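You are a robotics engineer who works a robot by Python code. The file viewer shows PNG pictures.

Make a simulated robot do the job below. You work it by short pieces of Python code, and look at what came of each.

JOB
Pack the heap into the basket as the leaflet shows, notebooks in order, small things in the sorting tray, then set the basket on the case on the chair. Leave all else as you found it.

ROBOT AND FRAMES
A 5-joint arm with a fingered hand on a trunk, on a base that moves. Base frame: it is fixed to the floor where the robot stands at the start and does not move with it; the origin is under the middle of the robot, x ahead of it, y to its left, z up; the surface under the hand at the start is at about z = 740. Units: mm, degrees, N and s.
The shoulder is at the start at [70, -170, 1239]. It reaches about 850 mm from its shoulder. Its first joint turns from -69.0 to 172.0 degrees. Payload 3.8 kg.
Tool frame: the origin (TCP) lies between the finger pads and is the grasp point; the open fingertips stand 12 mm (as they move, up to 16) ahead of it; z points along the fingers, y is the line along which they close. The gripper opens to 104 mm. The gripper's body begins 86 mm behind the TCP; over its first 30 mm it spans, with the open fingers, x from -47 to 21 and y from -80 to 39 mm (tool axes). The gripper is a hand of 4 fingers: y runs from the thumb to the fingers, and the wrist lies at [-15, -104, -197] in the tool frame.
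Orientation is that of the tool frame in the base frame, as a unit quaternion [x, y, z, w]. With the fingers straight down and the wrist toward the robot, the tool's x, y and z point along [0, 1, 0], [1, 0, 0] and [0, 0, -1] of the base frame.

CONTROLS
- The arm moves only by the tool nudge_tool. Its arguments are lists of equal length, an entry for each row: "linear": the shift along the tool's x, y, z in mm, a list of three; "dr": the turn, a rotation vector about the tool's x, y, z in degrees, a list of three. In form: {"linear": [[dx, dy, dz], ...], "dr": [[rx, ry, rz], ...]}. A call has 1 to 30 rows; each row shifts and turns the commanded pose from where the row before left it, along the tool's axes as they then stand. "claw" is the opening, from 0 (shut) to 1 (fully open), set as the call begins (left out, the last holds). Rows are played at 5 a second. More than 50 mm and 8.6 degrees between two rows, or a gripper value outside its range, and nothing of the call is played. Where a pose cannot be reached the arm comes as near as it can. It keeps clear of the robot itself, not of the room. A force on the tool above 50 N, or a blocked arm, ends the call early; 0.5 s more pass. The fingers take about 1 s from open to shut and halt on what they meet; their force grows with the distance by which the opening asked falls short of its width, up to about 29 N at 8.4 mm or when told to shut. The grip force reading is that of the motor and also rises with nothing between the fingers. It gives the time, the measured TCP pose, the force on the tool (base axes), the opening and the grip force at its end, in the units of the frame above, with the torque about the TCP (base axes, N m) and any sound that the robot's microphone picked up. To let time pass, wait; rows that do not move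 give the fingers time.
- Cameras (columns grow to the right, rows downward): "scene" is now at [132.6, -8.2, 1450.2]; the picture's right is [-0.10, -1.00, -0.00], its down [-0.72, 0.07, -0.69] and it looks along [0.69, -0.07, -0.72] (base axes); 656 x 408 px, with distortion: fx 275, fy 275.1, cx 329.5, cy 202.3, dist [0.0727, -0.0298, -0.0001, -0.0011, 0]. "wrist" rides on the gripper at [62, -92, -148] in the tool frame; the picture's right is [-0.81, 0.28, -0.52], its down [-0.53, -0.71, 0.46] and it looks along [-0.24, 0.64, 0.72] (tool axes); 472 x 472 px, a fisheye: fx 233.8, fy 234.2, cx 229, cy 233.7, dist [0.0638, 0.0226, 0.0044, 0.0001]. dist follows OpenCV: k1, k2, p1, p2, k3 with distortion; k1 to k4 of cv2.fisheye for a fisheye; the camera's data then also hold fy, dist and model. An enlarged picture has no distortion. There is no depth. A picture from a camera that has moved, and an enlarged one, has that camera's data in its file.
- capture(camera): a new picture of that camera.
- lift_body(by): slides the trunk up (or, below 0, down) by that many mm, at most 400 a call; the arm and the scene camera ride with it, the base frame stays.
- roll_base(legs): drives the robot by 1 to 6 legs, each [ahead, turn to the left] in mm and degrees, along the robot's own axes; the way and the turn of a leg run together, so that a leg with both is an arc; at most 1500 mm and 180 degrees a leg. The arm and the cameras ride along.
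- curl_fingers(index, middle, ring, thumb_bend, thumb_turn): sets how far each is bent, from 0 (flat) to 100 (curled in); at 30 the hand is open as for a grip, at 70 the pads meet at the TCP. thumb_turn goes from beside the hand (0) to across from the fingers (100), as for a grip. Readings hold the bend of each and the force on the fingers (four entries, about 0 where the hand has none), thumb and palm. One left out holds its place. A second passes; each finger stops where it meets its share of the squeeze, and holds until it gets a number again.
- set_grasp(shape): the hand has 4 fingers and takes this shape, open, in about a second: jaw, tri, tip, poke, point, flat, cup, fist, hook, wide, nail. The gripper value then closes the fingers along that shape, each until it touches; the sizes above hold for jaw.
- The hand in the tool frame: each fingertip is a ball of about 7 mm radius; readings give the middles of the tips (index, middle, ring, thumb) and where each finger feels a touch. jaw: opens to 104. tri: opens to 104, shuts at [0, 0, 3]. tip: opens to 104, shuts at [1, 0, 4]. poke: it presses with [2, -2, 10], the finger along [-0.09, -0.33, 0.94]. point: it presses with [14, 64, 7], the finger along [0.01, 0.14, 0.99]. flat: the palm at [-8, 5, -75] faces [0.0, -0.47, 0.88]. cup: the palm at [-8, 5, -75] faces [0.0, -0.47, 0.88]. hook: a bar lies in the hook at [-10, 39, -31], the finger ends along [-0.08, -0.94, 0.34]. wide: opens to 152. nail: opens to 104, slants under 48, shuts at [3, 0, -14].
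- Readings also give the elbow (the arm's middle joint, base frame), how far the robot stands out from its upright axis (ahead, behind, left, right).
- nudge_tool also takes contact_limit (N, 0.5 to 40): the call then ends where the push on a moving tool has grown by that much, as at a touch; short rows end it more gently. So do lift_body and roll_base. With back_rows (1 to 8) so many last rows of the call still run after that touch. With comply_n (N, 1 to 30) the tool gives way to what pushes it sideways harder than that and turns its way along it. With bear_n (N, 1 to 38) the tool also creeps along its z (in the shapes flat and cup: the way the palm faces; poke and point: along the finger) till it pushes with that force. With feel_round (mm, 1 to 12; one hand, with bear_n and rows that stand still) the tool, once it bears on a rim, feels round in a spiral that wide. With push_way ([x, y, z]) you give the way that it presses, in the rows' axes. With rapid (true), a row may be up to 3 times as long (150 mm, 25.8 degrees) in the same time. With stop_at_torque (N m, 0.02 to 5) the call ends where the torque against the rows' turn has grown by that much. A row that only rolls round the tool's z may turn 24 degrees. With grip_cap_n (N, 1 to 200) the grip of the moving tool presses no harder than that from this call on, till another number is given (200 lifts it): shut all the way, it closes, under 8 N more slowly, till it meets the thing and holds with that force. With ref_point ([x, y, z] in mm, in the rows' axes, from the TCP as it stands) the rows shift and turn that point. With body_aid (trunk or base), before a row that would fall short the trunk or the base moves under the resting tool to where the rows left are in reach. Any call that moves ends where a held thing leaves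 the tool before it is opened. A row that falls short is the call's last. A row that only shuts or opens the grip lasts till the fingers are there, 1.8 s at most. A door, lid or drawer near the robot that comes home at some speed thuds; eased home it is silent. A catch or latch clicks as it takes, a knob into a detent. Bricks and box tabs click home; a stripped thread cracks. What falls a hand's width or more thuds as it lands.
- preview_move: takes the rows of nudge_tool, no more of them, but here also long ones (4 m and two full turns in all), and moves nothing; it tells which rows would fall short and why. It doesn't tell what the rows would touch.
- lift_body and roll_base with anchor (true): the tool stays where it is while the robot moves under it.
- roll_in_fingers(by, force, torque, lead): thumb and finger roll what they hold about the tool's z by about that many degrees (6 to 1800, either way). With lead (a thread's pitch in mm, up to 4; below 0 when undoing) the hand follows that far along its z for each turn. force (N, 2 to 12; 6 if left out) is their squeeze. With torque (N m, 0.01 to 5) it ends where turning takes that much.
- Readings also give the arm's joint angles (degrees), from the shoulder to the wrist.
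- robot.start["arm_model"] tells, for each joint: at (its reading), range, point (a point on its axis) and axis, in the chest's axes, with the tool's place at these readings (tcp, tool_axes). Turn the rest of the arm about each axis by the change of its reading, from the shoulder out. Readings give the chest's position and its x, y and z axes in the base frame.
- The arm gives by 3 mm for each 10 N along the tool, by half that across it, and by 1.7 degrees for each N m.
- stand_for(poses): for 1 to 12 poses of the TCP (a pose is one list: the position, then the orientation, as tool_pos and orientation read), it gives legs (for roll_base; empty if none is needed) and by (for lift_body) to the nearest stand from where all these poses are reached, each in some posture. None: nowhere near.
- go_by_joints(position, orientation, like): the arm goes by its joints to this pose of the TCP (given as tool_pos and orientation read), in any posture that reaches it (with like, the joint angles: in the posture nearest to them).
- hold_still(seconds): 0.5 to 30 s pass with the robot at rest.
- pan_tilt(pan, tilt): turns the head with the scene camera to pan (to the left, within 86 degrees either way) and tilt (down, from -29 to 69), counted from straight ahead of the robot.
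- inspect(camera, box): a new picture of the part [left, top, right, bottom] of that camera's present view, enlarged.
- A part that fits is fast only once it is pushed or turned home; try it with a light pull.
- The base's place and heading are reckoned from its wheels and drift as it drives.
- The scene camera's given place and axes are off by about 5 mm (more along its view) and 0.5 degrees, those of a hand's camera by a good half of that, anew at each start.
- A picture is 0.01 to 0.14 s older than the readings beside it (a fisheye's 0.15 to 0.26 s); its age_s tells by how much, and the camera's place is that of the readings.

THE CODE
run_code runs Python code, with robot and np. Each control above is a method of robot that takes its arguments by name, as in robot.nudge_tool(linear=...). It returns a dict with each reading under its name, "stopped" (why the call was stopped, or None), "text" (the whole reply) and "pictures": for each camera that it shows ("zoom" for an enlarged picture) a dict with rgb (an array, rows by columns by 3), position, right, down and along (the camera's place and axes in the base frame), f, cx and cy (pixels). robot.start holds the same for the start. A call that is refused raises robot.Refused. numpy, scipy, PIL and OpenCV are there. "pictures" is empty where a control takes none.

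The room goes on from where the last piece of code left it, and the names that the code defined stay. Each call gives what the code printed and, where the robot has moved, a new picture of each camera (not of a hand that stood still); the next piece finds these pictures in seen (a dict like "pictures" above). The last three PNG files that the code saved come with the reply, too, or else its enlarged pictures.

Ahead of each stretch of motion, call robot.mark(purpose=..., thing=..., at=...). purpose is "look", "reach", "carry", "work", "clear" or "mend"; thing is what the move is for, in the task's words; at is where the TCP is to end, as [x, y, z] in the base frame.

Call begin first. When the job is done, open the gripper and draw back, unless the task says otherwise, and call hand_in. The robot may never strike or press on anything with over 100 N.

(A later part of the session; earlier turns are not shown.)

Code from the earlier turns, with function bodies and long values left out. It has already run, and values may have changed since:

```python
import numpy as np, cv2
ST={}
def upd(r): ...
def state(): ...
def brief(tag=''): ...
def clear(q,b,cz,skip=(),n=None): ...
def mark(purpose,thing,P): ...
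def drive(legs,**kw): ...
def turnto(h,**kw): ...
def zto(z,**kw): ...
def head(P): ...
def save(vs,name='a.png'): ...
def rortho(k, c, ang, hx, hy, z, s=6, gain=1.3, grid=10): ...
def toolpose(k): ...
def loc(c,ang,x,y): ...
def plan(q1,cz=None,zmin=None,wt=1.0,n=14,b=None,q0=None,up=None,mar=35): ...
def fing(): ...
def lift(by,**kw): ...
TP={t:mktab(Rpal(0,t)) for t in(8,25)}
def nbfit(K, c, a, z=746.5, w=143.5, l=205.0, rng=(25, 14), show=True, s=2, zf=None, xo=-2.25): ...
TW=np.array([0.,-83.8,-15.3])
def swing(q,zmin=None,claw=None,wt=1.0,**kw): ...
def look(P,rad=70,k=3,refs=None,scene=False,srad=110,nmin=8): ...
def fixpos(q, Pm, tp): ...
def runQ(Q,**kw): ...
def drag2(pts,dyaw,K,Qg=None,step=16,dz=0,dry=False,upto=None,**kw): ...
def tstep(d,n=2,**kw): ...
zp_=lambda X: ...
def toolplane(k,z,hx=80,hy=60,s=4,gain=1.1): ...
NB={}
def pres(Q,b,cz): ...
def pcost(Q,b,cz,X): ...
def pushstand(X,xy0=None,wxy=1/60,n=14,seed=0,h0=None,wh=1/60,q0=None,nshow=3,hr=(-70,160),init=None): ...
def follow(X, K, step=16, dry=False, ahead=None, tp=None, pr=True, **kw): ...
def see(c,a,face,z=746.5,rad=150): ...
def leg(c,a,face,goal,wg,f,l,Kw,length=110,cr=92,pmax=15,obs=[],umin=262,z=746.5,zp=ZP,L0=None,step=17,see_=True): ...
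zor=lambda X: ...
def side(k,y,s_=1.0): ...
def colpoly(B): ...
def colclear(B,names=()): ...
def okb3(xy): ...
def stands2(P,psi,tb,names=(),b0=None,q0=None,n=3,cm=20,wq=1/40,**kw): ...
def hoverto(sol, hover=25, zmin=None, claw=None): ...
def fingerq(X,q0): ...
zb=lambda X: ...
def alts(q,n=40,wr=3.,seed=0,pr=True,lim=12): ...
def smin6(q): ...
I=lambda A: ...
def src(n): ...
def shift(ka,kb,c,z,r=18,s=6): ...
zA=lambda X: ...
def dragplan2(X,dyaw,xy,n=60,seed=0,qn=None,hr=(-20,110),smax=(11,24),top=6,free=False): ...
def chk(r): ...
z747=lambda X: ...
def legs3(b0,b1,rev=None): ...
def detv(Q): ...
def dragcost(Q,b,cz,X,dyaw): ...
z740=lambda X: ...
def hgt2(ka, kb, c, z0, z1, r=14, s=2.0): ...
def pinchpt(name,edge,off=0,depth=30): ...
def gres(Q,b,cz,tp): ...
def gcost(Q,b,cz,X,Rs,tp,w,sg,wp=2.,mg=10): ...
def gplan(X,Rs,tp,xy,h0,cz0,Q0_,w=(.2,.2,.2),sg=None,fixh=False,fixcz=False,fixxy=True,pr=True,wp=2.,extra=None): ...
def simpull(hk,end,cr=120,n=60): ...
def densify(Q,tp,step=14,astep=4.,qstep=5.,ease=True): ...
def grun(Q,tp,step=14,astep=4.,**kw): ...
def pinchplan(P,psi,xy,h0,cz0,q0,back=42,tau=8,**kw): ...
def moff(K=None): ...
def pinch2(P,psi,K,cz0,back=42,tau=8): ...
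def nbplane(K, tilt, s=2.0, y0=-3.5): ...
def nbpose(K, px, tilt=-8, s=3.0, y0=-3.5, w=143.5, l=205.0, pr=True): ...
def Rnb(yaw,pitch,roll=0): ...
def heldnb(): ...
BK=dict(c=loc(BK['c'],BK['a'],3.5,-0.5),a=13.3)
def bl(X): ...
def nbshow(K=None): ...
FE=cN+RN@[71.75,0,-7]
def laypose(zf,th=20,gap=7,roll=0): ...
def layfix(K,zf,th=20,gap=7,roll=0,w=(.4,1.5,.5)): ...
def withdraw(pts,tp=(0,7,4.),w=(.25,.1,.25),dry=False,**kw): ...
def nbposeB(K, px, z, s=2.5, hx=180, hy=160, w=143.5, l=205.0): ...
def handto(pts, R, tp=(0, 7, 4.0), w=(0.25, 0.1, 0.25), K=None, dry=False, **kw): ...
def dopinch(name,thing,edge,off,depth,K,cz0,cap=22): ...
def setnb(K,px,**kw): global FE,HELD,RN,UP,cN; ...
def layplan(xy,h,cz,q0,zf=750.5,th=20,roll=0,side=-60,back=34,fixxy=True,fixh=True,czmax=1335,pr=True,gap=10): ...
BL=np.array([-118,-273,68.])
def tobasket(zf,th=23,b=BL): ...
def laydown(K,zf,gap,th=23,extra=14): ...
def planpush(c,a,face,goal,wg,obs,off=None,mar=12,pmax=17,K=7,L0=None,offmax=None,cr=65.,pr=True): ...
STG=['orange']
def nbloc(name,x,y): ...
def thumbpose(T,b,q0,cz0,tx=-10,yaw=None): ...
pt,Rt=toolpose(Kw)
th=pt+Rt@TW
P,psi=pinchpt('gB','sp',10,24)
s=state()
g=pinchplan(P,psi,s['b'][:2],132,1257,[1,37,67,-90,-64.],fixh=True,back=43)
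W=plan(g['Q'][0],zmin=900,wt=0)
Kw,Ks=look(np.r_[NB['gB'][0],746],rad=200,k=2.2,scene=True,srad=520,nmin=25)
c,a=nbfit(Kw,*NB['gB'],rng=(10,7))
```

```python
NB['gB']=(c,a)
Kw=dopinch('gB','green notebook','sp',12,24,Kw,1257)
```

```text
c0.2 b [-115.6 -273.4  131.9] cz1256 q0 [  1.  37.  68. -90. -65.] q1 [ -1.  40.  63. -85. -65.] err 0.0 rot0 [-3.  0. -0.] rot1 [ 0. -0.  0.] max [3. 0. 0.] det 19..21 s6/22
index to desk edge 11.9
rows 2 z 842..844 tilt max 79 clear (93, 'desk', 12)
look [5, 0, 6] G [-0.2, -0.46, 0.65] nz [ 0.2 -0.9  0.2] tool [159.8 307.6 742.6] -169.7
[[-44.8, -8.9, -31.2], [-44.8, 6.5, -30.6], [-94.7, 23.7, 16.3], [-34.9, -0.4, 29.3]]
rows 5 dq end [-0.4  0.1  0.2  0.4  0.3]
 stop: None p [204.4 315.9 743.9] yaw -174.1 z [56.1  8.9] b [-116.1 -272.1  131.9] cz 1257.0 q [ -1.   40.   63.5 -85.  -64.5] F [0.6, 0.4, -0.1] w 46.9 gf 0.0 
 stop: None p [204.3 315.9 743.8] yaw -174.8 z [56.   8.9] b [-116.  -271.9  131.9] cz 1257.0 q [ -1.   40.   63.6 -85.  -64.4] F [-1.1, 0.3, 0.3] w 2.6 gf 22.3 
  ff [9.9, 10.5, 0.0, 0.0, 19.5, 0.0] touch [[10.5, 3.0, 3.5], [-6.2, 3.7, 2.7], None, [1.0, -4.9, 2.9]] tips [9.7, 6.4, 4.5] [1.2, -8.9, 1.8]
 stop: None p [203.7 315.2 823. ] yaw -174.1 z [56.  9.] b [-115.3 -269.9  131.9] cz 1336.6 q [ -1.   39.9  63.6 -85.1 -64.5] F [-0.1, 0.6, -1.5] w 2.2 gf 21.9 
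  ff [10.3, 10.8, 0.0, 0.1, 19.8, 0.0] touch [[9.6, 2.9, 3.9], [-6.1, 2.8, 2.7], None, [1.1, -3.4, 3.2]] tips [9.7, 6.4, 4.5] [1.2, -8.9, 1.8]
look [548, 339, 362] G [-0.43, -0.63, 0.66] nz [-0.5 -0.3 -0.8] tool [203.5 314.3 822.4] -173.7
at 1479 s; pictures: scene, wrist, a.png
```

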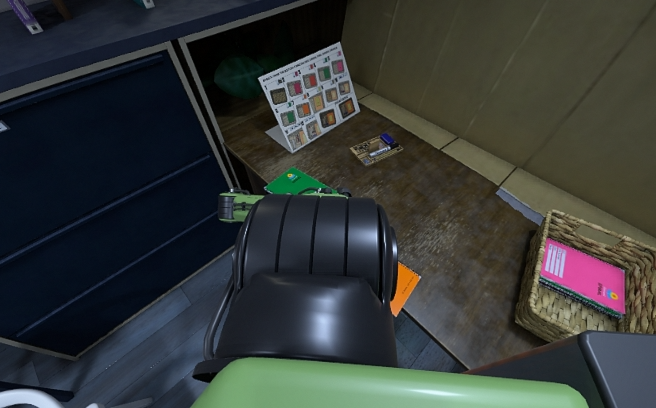

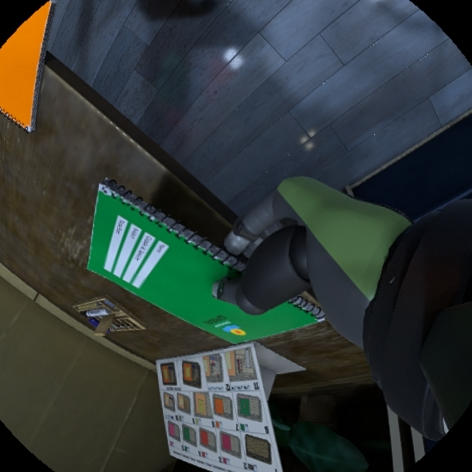

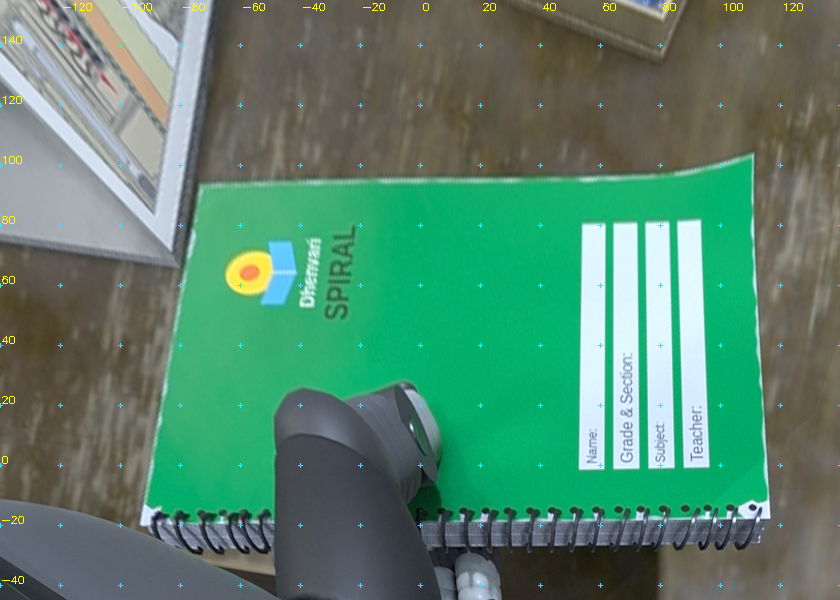

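```python
setnb(Kw,[(199,184),(751,171),(770,518),(139,526)])
Kw=tobasket(779.5)
```

```text
res 0.31 corners D [[309.0, 422.0, 813.0], [340.0, 219.0, 815.0], [199.0, 198.0, 830.0], [168.0, 401.0, 828.0]] 
 pitch down 6.0 roll(right down) -0.4 yaw 8.6 tcp in nb [-49.1  11.9  -4.4]
in hand [12.1 -6.3 48.8] [0.8 2.  0.3]
  ff [11.1, 10.5, 0.1, 0.1, 20.2, 0.0] touch [[9.9, 3.0, 3.2], [-7.0, 2.6, 3.0], None, [2.3, -5.5, 2.5]] tips [9.8, 7.5, 2.7] [2.6, -9.8, 1.7]
c11.3 b [-115.7 -271.3   68. ] cz1341 q0 [-62.  67.  69.  -3. -64.] q1 [-61.  62.  73. -26. -59.] err 0.1 rot0 [ 0.  0. -0.] rot1 [ 7. 20. -2.] max [ 7. 20.  2.] det -20..-5 s30/67
   lowest at top 918 tcp z 829
rows 14 z 970..979 tilt max 87 clear (172, 'desk', 12)
  ff [11.0, 10.4, 0.0, 0.0, 20.2, 0.0] touch [[9.1, 2.8, 3.1], [-6.5, 3.5, 3.1], None, [2.2, -5.8, 1.8]] tips [9.8, 7.5, 2.7] [2.6, -9.8, 1.7]
look [18, 66, 82, 87, 0, 0] G [-5.9, 0.84, 1.76] nz [-0.2 -0.4  0.2] tool [ 595.3 -436.2  971.5] -167.1
 stop: None p [ 595.  -436.5  971.8] yaw -167.2 z [50.5 12.2] b [-116.4 -273.3   68.5] cz 1481.8 q [-63.   68.   69.3  -3.8 -62.3] F [-0.4, 0.0, -1.3] w 3.9 gf 22.2
at 1489 s; pictures: scene, wrist, a.png, b.png
```

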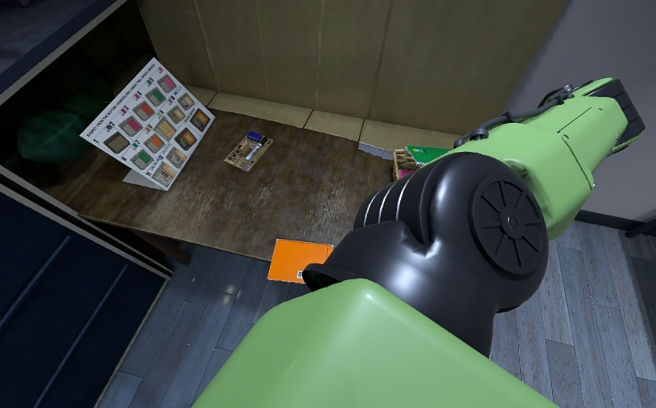

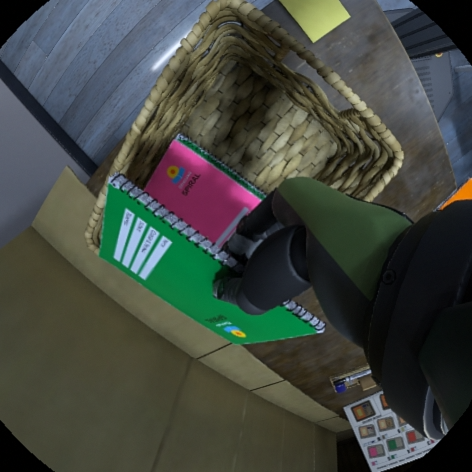

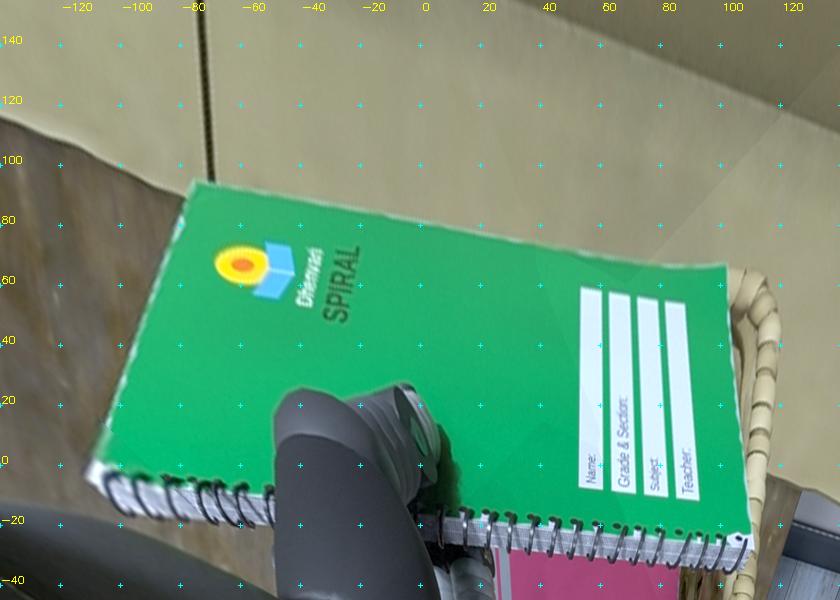

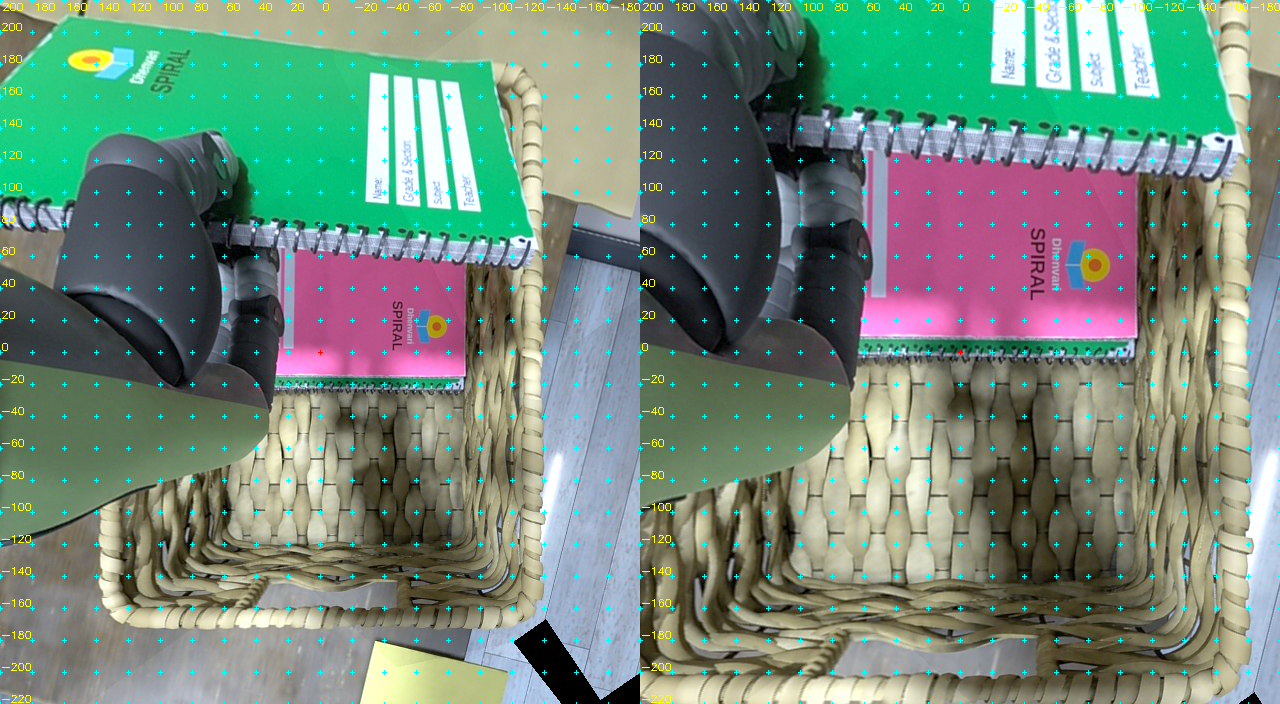

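```python
setnb(Kw,[(193,181),(727,275),(753,548),(87,468)]);nbshow(Kw)
for th_ in (23,25): g=layfix(Kw,779.5,th_,4);Wq,Rq=gres(g['Q'],g['b'],g['cz'],FE);print(bl(Wq))
```

```text
res 1.51 corners D [[687.0, -321.0, 928.0], [726.0, -521.0, 908.0], [602.0, -552.0, 974.0], [563.0, -352.0, 993.0]] 
 pitch down 27.1 roll(right down) 5.4 yaw 14.0 tcp in nb [-51.9  11.7  -4.3]
in hand [11.7 -1.1 52.1] [-5.7 -2.3 -0.3]
bottom corners FL FR NR NL [[141.0, 108.0, 921.0], [133.0, -96.0, 902.0], [6.0, -98.0, 967.0], [13.0, 106.0, 987.0]] pitch 27.1 roll 5.4 yaw 0.7 tcp [ 29.  16. 972.]
c1.2 b [-116.4 -273.3   68.5] cz1349 q0 [-58.  63.  68. -10. -72.] q1 [-58.  63.  68. -10. -72.] err 0.0 rot0 [-0. -0.  1.] rot1 [-0. -0.  1.] max [0. 0. 1.] det -14..-14 s9/12
[[143.    0.4 779.3]]
c1.3 b [-116.4 -273.3   68.5] cz1348 q0 [-58.  64.  69.  -9. -72.] q1 [-58.  64.  69.  -9. -72.] err 0.0 rot0 [ 1. -0.  1.] rot1 [ 1. -0.  1.] max [1. 0. 1.] det -15..-15 s9/11
[[143.    0.4 779.3]]
at 1489 s; pictures: none, as the robot has not moved
```

```python
Kw=laydown(Kw,779.5,4,th=23)
```

```text
c1.2 b [-116.4 -273.3   68.5] cz1349 q0 [-58.  63.  68. -10. -72.] q1 [-58.  63.  68. -10. -72.] err 0.0 rot0 [-0. -0.  1.] rot1 [-0. -0.  1.] max [0. 0. 1.] det -14..-14 s9/12
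rows 3 z 964..972 tilt max 69 clear (40, 'basket', 12)
bottom corners FL FR NR NL [[142.0, 103.0, 912.0], [141.0, -102.0, 910.0], [10.0, -103.0, 967.0], [10.0, 102.0, 969.0]] pitch 23.5 roll 0.6 yaw 0.1 tcp [ 29.  12. 963.]
 stop: None p [ 599.1 -440.1  816.7] yaw -153.6 z [52.1 12.3] b [-114.7 -273.4   68.5] cz 1337.6 q [-57.1  62.9  67.8  -9.4 -73.1] F [0.4, 0.3, -1.2] w 2.4 gf 21.8 
  ff [11.2, 10.0, 0.0, 0.0, 20.6, 0.1] touch [[9.0, 4.2, 3.5], [-7.2, 3.6, 2.5], None, [-0.3, -3.7, 3.0]] tips [9.1, 8.4, 4.1] [-0.1, -7.5, 2.2]
look [135, 39, 66] G [-6.04, 1.23, 1.77] nz [-0.   0.6  0.6] tool [ 598.4 -440.3  817. ] -153.2
bottom corners FL FR NR NL [[144.0, 102.0, 767.0], [143.0, -102.0, 764.0], [11.0, -103.0, 821.0], [12.0, 102.0, 824.0]] pitch 23.2 roll 0.8 yaw 0.1 tcp [ 31.  11. 817.]
at 1495 s; pictures: scene, wrist, b.png
```

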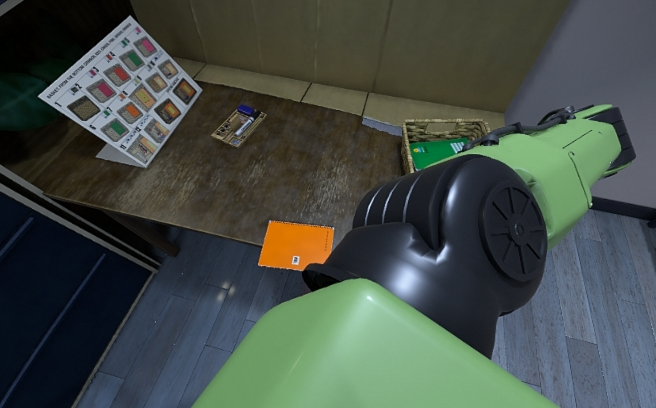

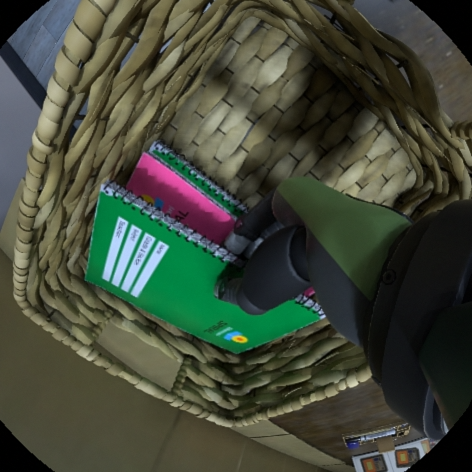

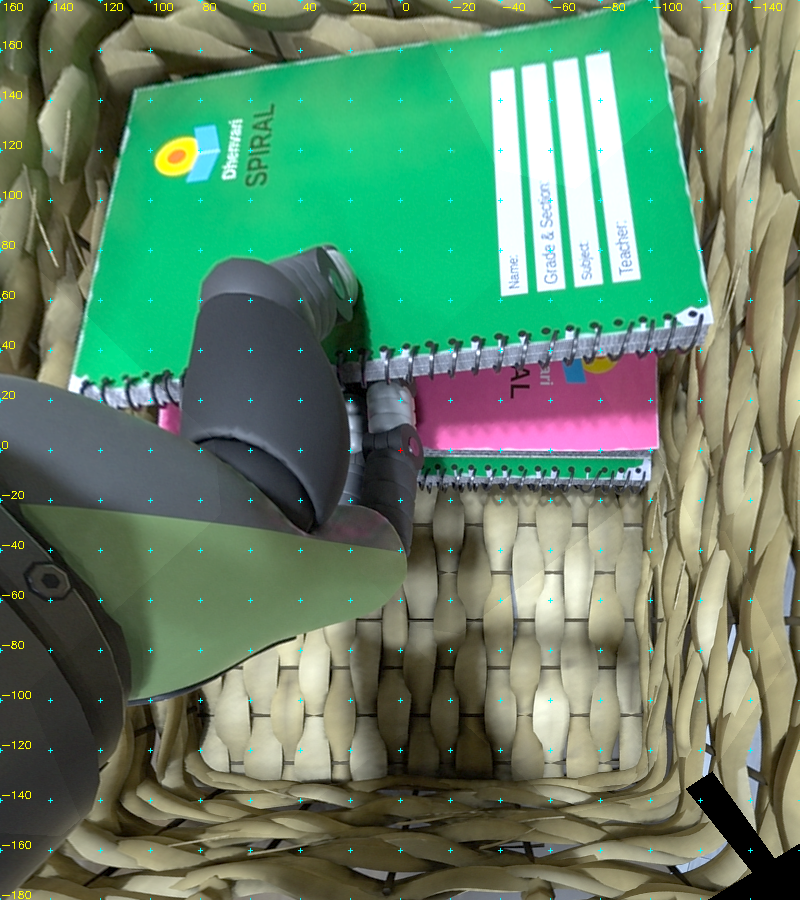

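```python
save([nbplane(Kw,-8,3)],'a.png')
Xc=nbposeB(Kw,[(135,90),(660,5),(712,322),(68,392)],786.5)
save([rortho(Kw,loc(BK['c'],BK['a'],120,-40),BK['a'],90,110,795,s=4,grid=20)],'b.png')
```

```text
res 0.88 top corners FL FR NR NL [[145.5, 106.2, 785.1], [156.3, -97.9, 801.9], [16.7, -102.5, 834.7], [5.9, 101.5, 817.9]] pitch 13.2 roll -4.7 yaw 1.9
at 1495 s; pictures: a.png, b.png
```

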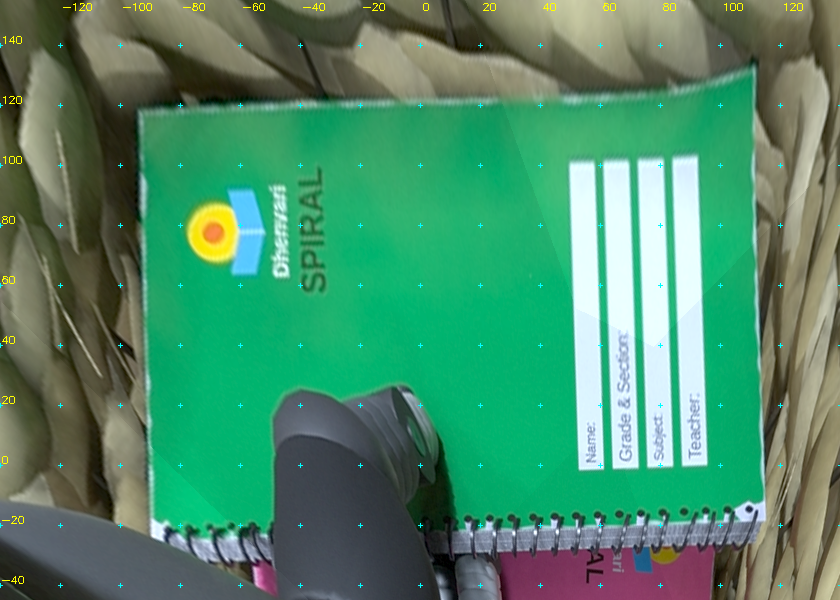

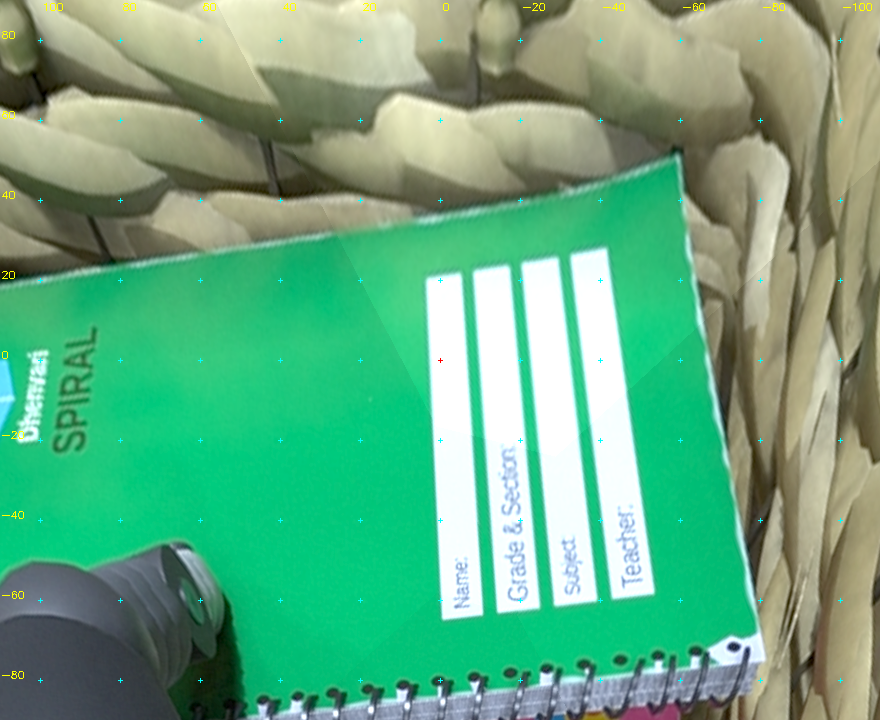

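```python
withdraw([(-6,0,0)],step=9,contact_limit=5);fing()
mark('clear','green notebook',np.r_[loc(BK['c'],BK['a'],-14,-32),820])
upd(robot.curl_fingers(thumb_bend=50));fing()
s=state();Kw=look(np.r_[loc(BK['c'],BK['a'],60,0),786],rad=190,k=2.2)
save([rortho(Kw,BK['c'],BK['a'],180,160,786.5,s=2.5,grid=20)],'a.png')
WD=[(-1,-10,0),(-10,-34,2),(-19,-52,4),(-23,-46,4),(-38,-43,4)]
withdraw(WD,dry=True)
```

```text
c0.3 b [-114.8 -273.1   68.6] cz1338 q0 [-58.  63.  70. -13. -72.] q1 [-58.  63.  70. -13. -72.] err 0.0 rot0 [-0.  2. -0.] rot1 [-0.  2. -0.] max [0. 2. 0.] det -13..-13 s10/15
rows 3 dq end [-1.7  1.4  1.  -0.1  1.9]
 stop: None p [ 592.2 -440.3  817. ] yaw -152.3 z [52.4 10.4] b [-116.4 -273.2   68.6] cz 1331.2 q [-59.6  64.5  71.2 -13.2 -69.9] F [-0.7, -0.4, -0.6] w 2.0 gf 21.8 
  ff [12.7, 8.2, 0.0, 0.0, 20.3, 0.0] touch [[10.5, 4.4, 2.5], [-7.7, 2.4, 3.0], None, [0.0, -3.8, 3.1]] tips [10.4, 8.5, 4.5] [0.6, -8.1, 3.0]
  ff [0.7, 0.0, 0.0, 0.0, 0.1, 0.1] touch [[11.2, 1.1, 4.2], None, None, None] tips [10.6, 8.8, 5.3] [-2.3, -32.3, 2.6]
look [6, 7, 0] G [-6.15, 1.03, 1.79] nz [-0.  -0.2 -0.1] tool [ 592.2 -442.1  816.9] -151.9
c8.9 b [-116.4 -273.5   68.6] cz1331 q0 [-58.  63.  71. -18. -70.] q1 [-62.  62.  77. -29. -63.] err 0.1 rot0 [ 1.  4. -0.] rot1 [ 2. 14. -1.] max [ 3. 14.  2.] det -10..-5 s32/69
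at 1498 s; pictures: scene, wrist, a.png
```

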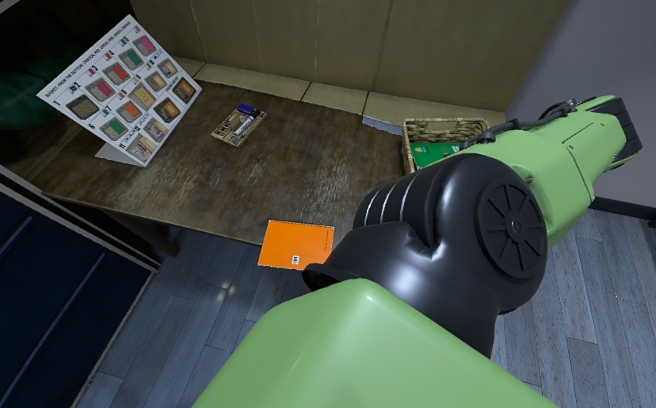

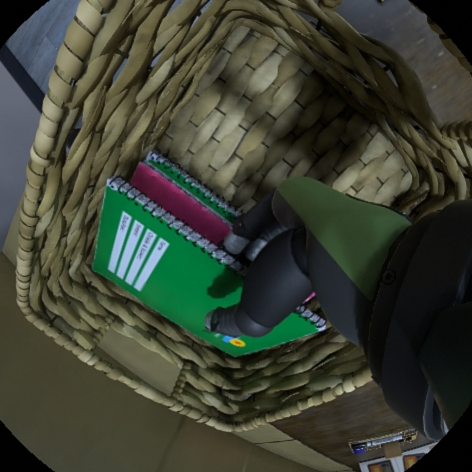

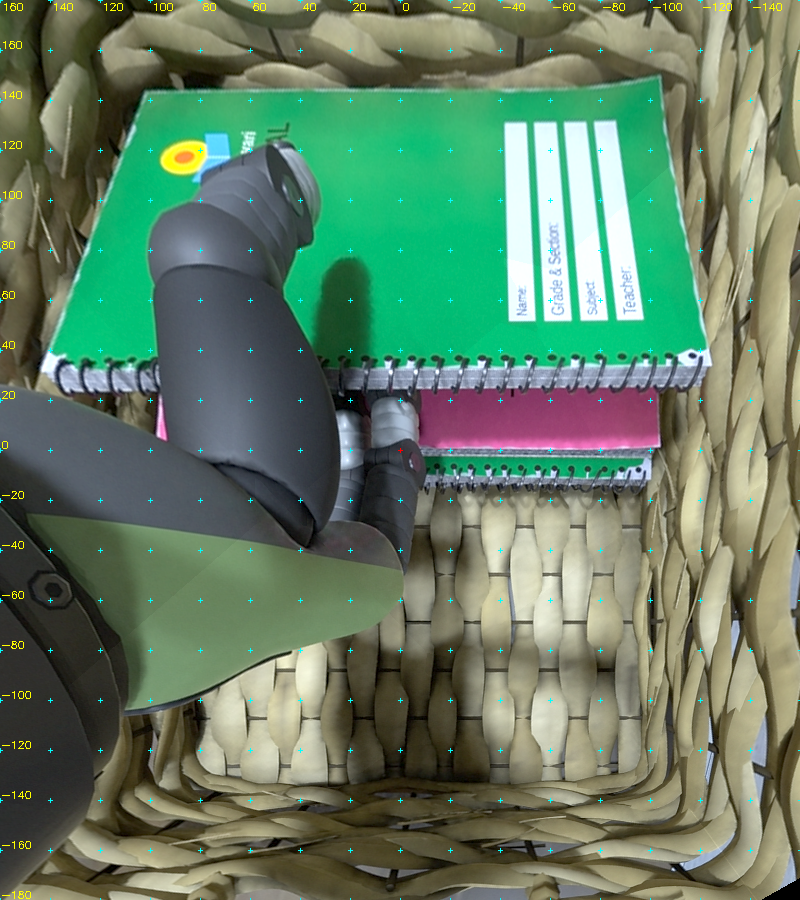

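```python
withdraw(WD,step=9,contact_limit=5);fing()
s=state();Kw=look(np.r_[loc(BK['c'],BK['a'],60,0),786],rad=190,k=2.2)
save([rortho(Kw,BK['c'],BK['a'],180,160,786.5,s=2.5,grid=20)],'b.png')
```

```text
c8.9 b [-116.4 -273.5   68.6] cz1331 q0 [-58.  63.  71. -18. -70.] q1 [-62.  62.  77. -29. -63.] err 0.1 rot0 [ 1.  4. -0.] rot1 [ 2. 14. -1.] max [ 3. 14.  2.] det -10..-5 s32/69
rows 11 dq end [ 0.1 -0.1 -0.  -0.3  0.3]
 stop: None p [ 564.3 -490.7  821. ] yaw -147.1 z [54.6 -3. ] b [-116.4 -273.4   68.6] cz 1331.2 q [-62.4  62.3  77.2 -29.8 -62.5] F [0.4, 0.3, -0.4] w 25.7 gf 0.4 
  ff [0.1, 0.5, 0.0, 0.1, 0.0, 0.0] touch [None, [-7.3, 1.9, 6.8], None, None] tips [11.0, 8.0, 4.1] [-2.1, -30.9, 2.8]
look [121, 52, 21] G [-6.18, 0.59, 1.82] nz [ 0.3 -0.7 -1. ] tool [ 565.2 -491.6  820.8] -146.9
at 1501 s; pictures: scene, wrist, b.png
```

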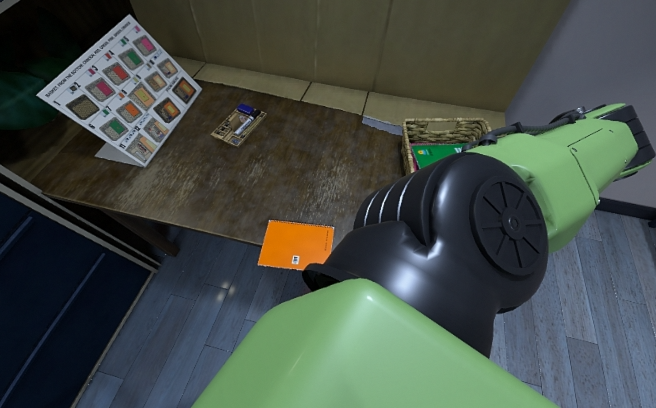

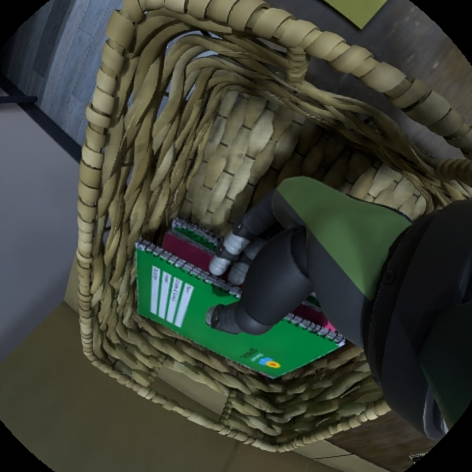

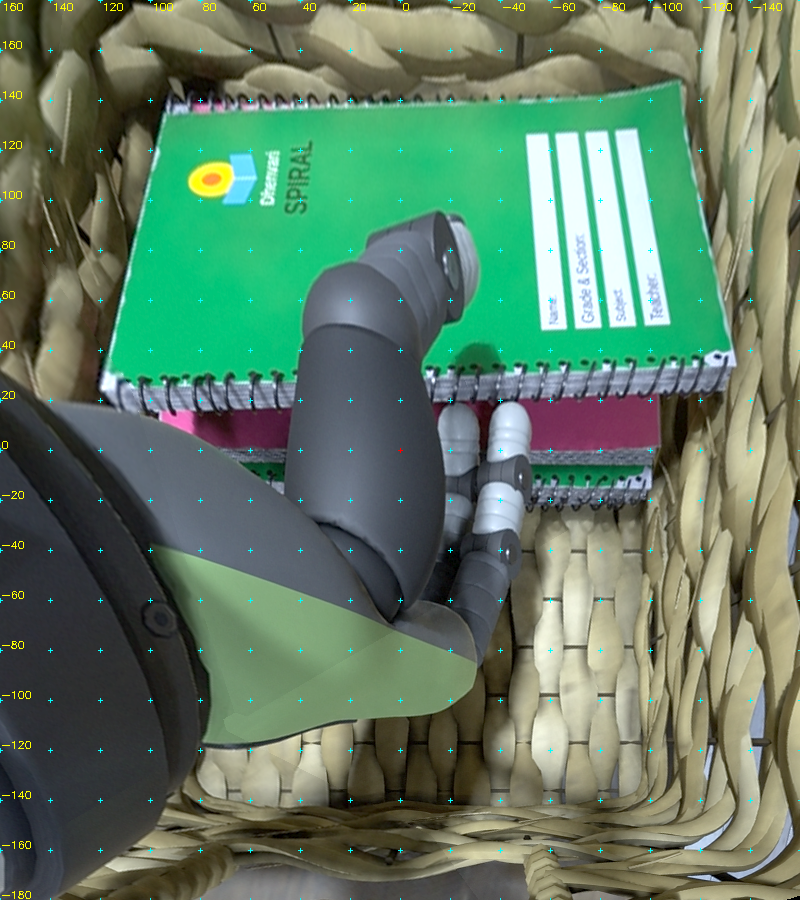

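```python
upd(robot.curl_fingers(index=42,middle=42));fing()
s=state();Kw=look(np.r_[loc(BK['c'],BK['a'],60,0),786],rad=190,k=2.2);pt,Rt=toolpose(Kw)
print(np.round(bl(np.array([pt+Rt@t for t in ST['r']['fingertips']])),1),np.round(bl(pt),1))
save([rortho(Kw,BK['c'],BK['a'],180,160,786.5,s=2.5,grid=20)],'b.png')
```

```text
ff [0.0, 0.1, 0.0, 0.1, 0.1, 0.0] touch None tips [5.7, 34.7, 5.7] [-2.9, -33.7, 3.0]
look [132, 60, 19] G [-6.28, 0.52, 1.82] nz [-0.3 -0.3 -0.7] tool [ 564.7 -491.4  821.2] -146.8
[[-21.4 -41.9 788.3]
 [-19.2 -25.5 783.8]
 [-66.5  11.4 839.6]
 [  1.1 -24.6 851.2]] [-13.7 -30.6 821.2]
at 1502 s; pictures: scene, wrist, b.png
```

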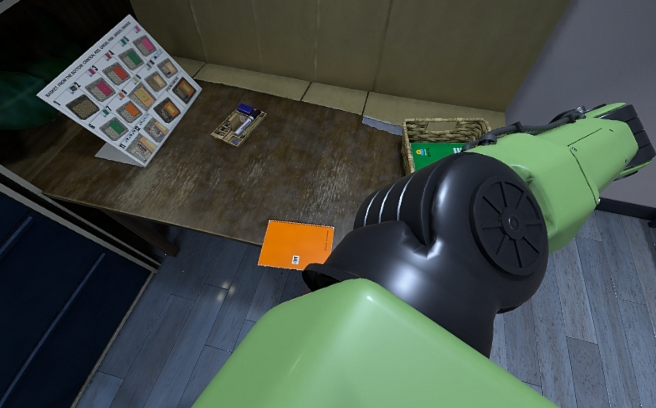

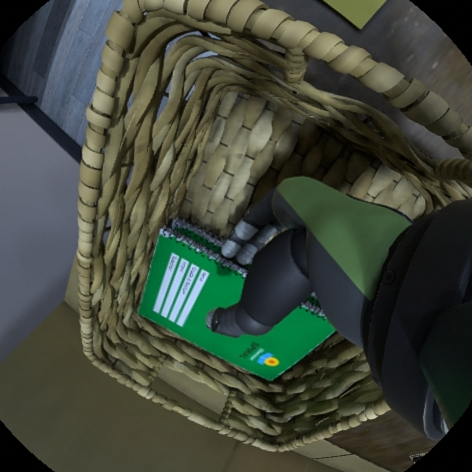

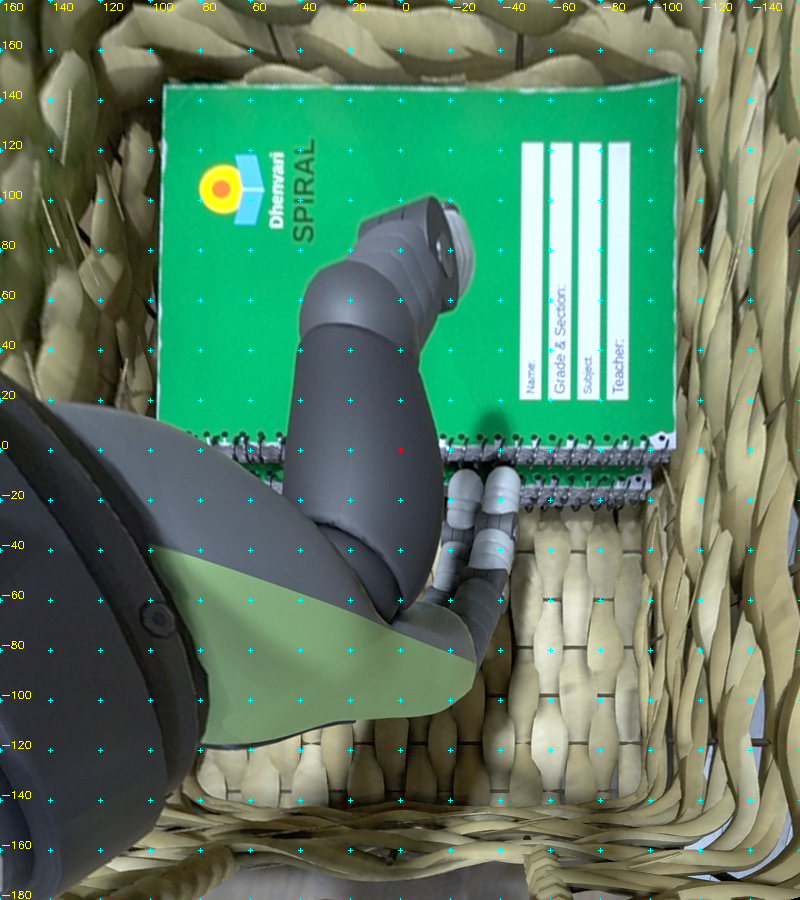

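```python
P,psi=pinchpt('orange','op',12,20);print(P,psi)
mark('reach','orange notebook',P)
chk(lift(1484-state()['cz']));brief()
rs=stands2(P,psi,TP[8],STG,n=8)
```

```text
[192.1 -38.6 743.2] 6.307083041867031
 stop: None p [ 563.8 -490.   971.8] yaw -147.2 z [54.7 -3.1] b [-115.7 -273.8   68.6] cz 1488.7 q [-61.   61.2  76.4 -29.6 -64.2] F [-1.0, -0.1, -0.7] w 62.4 gf 0.0 
   c7.1 b [-182 -436  121] q [-28  40 102 -98 -53] cz1230 mg17 s5/21 cl171 col192
   c7.2 b [-211 -525  122] q [-13  40  78 -86 -62] cz1261 mg29 s5/21 cl194 col219
   c7.9 b [-239 -576  127] q [ -3  40  50 -69 -65] cz1302 mg46 s6/17 cl194 col241
   c8.6 b [-271 -675  120] q [ 17  48  54 -83 -86] cz1146 mg32 s6/27 cl194 col310
   c8.9 b [-117 -518  128] q [ -16   38   90 -100  -56] cz1240 mg15 s6/22 cl164 col118
   c8.9 b [-265 -651  130] q [ 14  45  22 -56 -76] cz1267 mg20 s6/15 cl194 col263
   c9.1 b [-177 -610  122] q [  2  42  78 -97 -73] cz1178 mg18 s4/24 cl155 col189
   c9.1 b [-144 -343  130] q [ -48   38  118 -103  -35] cz1216 mg12 s8/31 cl164 col145
at 1505 s; pictures: scene, wrist
```

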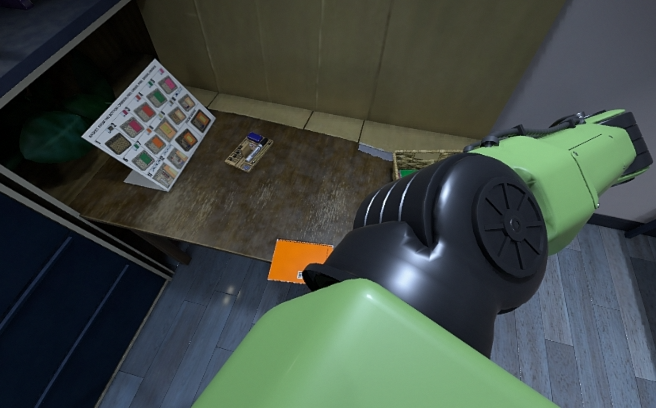

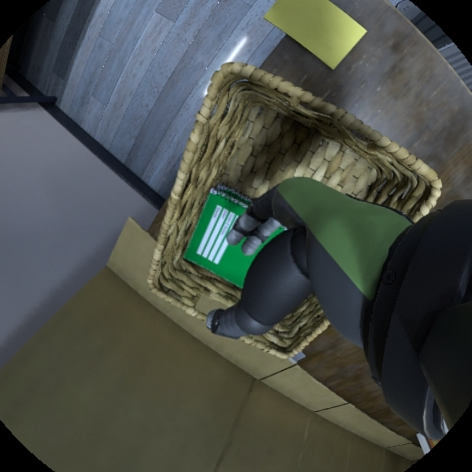

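```python
s=state();xy=s['b'][:2]-220*np.array([np.cos(np.radians(s['b'][2])),np.sin(np.radians(s['b'][2]))]);HELD=[]
g=pinchplan(P,psi,xy,124,1260,[-20,40,90,-90,-57.],fixh=True,back=39)
W=plan(g['Q'][0],zmin=950,wt=0);print(min(clear(q,state()['b'],state()['cz']) for q in W))
upd(robot.set_grasp(shape='tri'))
chk(swing(g['Q'][0],zmin=950,wt=0,claw=.45));print('dq',state()['q']-g['Q'][0])
chk(drive([[-220,0],[0,124-s['b'][2]]]));head([450,0,740]);chk(zto(840))
Kw,Ks=look(np.r_[NB['orange'][0],746],rad=200,k=2.2,scene=True,srad=520,nmin=25);brief()
c,a=nbfit(Kw,*NB['orange'],rng=(10,7))
```

```text
c0.2 b [-196.  -478.6  124. ] cz1272 q0 [-20.  36.  89. -93. -56.] q1 [-22.  39.  86. -88. -55.] err 0.0 rot0 [-3.  1. -0.] rot1 [ 0. -0.  0.] max [3. 1. 0.] det 20..22 s6/23
(24, 'basket', 12)
rows 9 z 956..974 tilt max 81 clear (24, 'basket', 12)
dq [ 0.1  0.  -0.3  0.  -0.3]
look [400, 482, 51, 135, 151, 617] G [1.95, -2.95, 0.8] nz [-0.5  0.3 -1.4] tool [158.2 -48.2 839. ] -170.2
 stop: None p [158.1 -47.6 840.4] yaw -170.3 z [56.1  4.9] b [-197.9 -480.4  123.4] cz 1368.5 q [-19.6  36.1  89.  -92.4 -56.7] F [-0.3, -1.1, -0.1] w 45.7 gf 0.1 
nbfit [245. -49.] 6.4 score 0.51
at 1516 s; pictures: scene, wrist, a.png
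```

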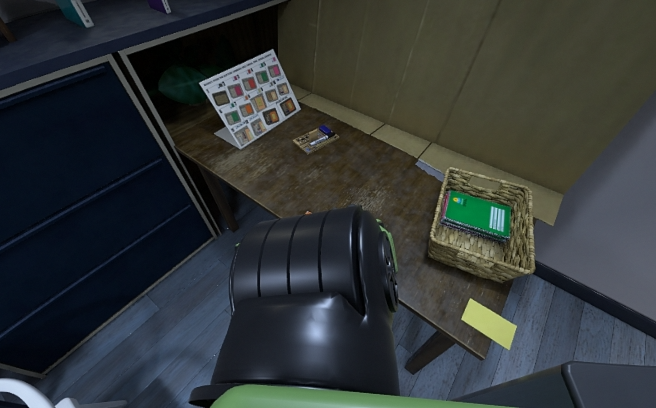

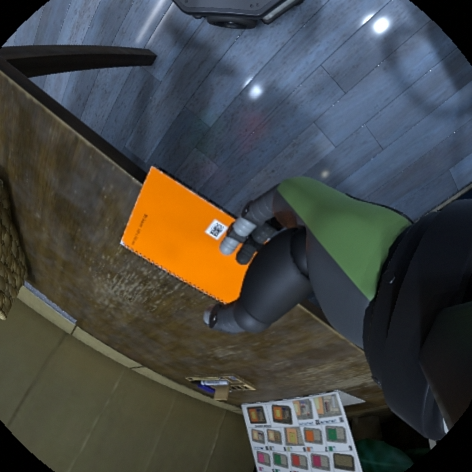

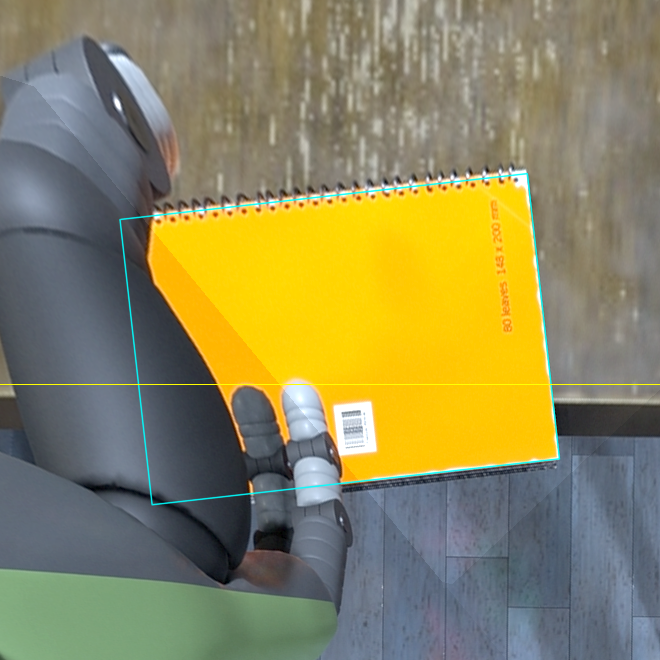

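```python
NB['orange']=(c,a)
Kw=dopinch('orange','orange notebook','op',12,22,Kw,1272)
```

```text
c0.2 b [-197.9 -480.4  123.4] cz1267 q0 [-20.  36.  91. -93. -57.] q1 [-22.  39.  87. -89. -56.] err 0.0 rot0 [-3.  1. -0.] rot1 [ 0. -0.  0.] max [3. 1. 0.] det 20..22 s6/24
index to desk edge 17.8
rows 2 z 840..845 tilt max 79 clear (94, 'desk', 12)
look [0, 0, 0] G [1.95, -2.95, 0.8] nz [0. 0. 0.] tool [149.8 -48.2 743.3] -172.1
[[-44.3, -9.9, -30.0], [-44.1, 8.6, -30.3], [-94.4, 25.1, 17.4], [-33.9, -0.3, 30.4]]
rows 5 dq end [-0.3  0.1  0.3  0.2 -0. ]
 stop: None p [192.4 -41.9 742.2] yaw -174.0 z [56.3  6.8] b [-199.4 -480.5  123.4] cz 1266.4 q [-22.5  39.3  87.4 -88.4 -55.7] F [0.7, -0.5, 0.4] w 45.7 gf 0.2 
 stop: None p [192.5 -42.  742.6] yaw -175.3 z [56.3  6.8] b [-199.5 -480.6  123.4] cz 1266.4 q [-22.6  39.4  87.5 -88.4 -55.6] F [-0.2, -0.8, 0.0] w 0.0 gf 21.9 
  ff [10.4, 10.2, 0.1, 0.0, 21.5, 0.0] touch [[9.0, 2.8, 3.3], [-9.6, 3.1, 2.9], None, [0.6, -4.8, 3.9]] tips [9.6, 6.5, 4.1] [0.5, -9.9, 2.5]
 stop: None p [193.4 -41.6 822.1] yaw -174.1 z [56.3  7.1] b [-198.1 -479.8  123.4] cz 1346.7 q [-22.3  39.2  87.1 -88.1 -55.8] F [-0.3, 0.0, -0.9] w 0.0 gf 21.7 
  ff [13.7, 11.3, 0.0, 0.0, 23.8, 0.0] touch [[13.3, -0.9, 3.9], [-9.8, 2.8, 3.9], None, [0.0, -8.0, 2.8]] tips [12.9, 2.2, 3.1] [-1.0, -11.7, 4.8]
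look [548, 85, 304] G [1.8, -3.21, 0.75] nz [-0.6 -0.5  0.5] tool [192.6 -43.3 821.4] -173.6
at 1529 s; pictures: scene, wrist, a.png
```

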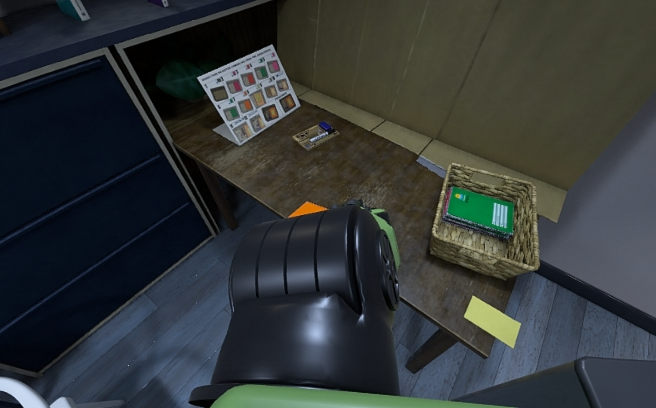

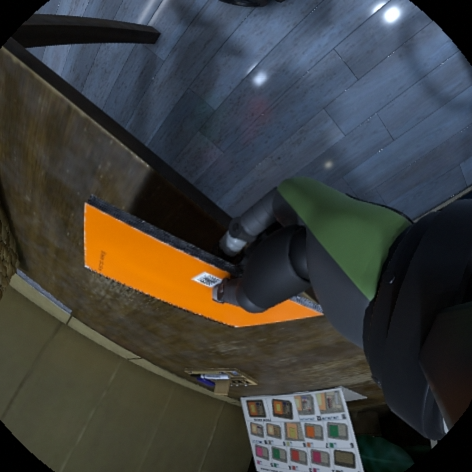

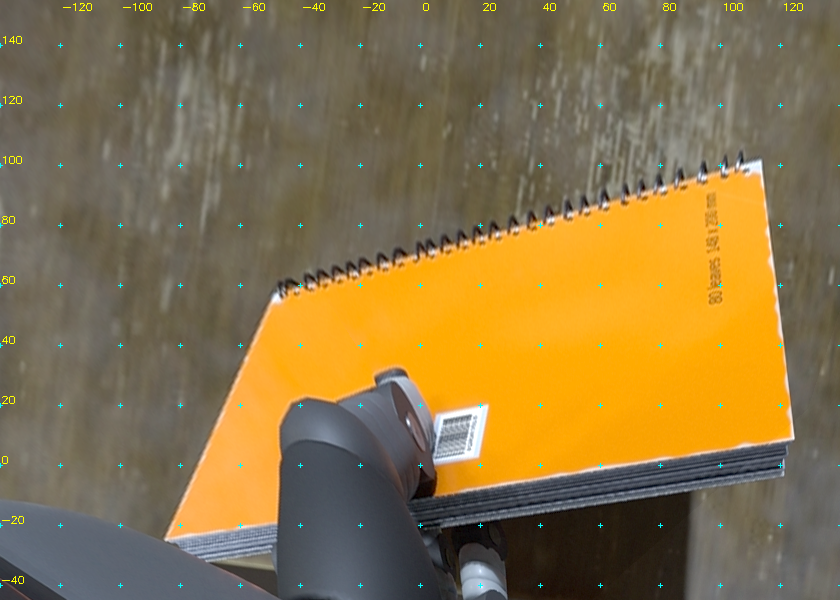

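```python
setnb(Kw,[(274,292),(762,160),(794,439),(165,541)])
s=state()
for th_ in (20,23): g=layplan(BL[:2],BL[2],1335,[-52,58,67,-14,-77.],zf=786.5,th=th_)
```

```text
res 0.50 corners D [[302.0, 56.0, 789.0], [323.0, -146.0, 817.0], [183.0, -156.0, 849.0], [162.0, 46.0, 820.0]] 
 pitch down 12.6 roll(right down) -8.1 yaw 4.2 tcp in nb [-49.   11.7  -6.6]
in hand [12.9 -4.4 48.9] [ 7.8 -4.6  2.3]
c33.1 b [-118. -273.   68.] cz1347 q0 [-59.  65.  64.   4. -65.] q1 [-59.  60.  72. -25. -51.] err 0.3 rot0 [-10.   1.  -3.] rot1 [ 1. 26. -2.] max [10. 26.  3.] det -22..-5 s28/65
   lowest at top 896 tcp z 828
c29.3 b [-118. -273.   68.] cz1348 q0 [-61.  66.  64.   5. -62.] q1 [-59.  61.  73. -26. -50.] err 0.3 rot0 [-8.  0. -2.] rot1 [ 4. 26. -2.] max [ 8. 26.  3.] det -23..-5 s30/66
   lowest at top 900 tcp z 834
at 1529 s; pictures: none, as the robot has not moved
```

```python
for roll in (0,-4,-8):
    print('roll',roll)
    g=layplan(BL[:2],BL[2],1335,[-52,58,67,-14,-77.],zf=786.5,th=21,roll=roll,back=25,side=-30)
    g=layplan(BL[:2],BL[2],1335,[-52,58,67,-14,-77.],zf=786.5,th=21,roll=roll,back=25,side=-30,fixxy=False,fixh=False,czmax=1350);print('   col',colclear(g['b'][None]),okb3(g['b'][None]) if True else '')
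```

```text
roll 0
c30.1 b [-118. -273.   68.] cz1347 q0 [-60.  65.  64.   5. -64.] q1 [-58.  62.  75. -26. -52.] err 0.3 rot0 [-9.  0. -2.] rot1 [ 1. 23. -2.] max [ 9. 23.  3.] det -22..-6 s24/51
   lowest at top 898 tcp z 830
c0.5 b [-122.5 -273.5   60.4] cz1350 q0 [-45.  60.  65.  -0. -78.] q1 [-52.  63.  68.  -3. -71.] err 0.0 rot0 [ 1. -0.  0.] rot1 [-3.  5. -0.] max [3. 5. 0.] det -17..-16 s6/10
   lowest at top 916 tcp z 830
   col [248.2] [ True]
roll -4
c24.4 b [-118. -273.   68.] cz1345 q0 [-60.  66.  66.  -0. -66.] q1 [-58.  62.  75. -27. -56.] err 0.2 rot0 [-8.  1. -3.] rot1 [ 0. 21. -2.] max [ 8. 21.  3.] det -20..-5 s28/62
   lowest at top 894 tcp z 829
c0.4 b [-121.8 -274.    60.9] cz1350 q0 [-46.  60.  66.  -3. -81.] q1 [-53.  63.  69.  -6. -73.] err 0.0 rot0 [ 0. -0.  0.] rot1 [-3.  5. -0.] max [3. 5. 0.] det -16..-15 s6/12
   lowest at top 910 tcp z 829
   col [246.5] [ True]
roll -8
c19.2 b [-118. -273.   68.] cz1344 q0 [-60.  66.  68.  -5. -69.] q1 [-59.  62.  75. -27. -60.] err 0.2 rot0 [-7.  1. -2.] rot1 [-1. 19. -1.] max [ 7. 19.  2.] det -18..-5 s28/63
   lowest at top 892 tcp z 829
c0.4 b [-121.5 -274.1   61.5] cz1350 q0 [-46.  60.  67.  -6. -84.] q1 [-53.  62.  70.  -9. -77.] err 0.0 rot0 [ 0. -0.  0.] rot1 [-3.  4. -0.] max [3. 4. 0.] det -14..-13 s7/13
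   lowest at top 903 tcp z 829
   col [245.1] [ True]
at 1529 s; pictures: none, as the robot has not moved
```

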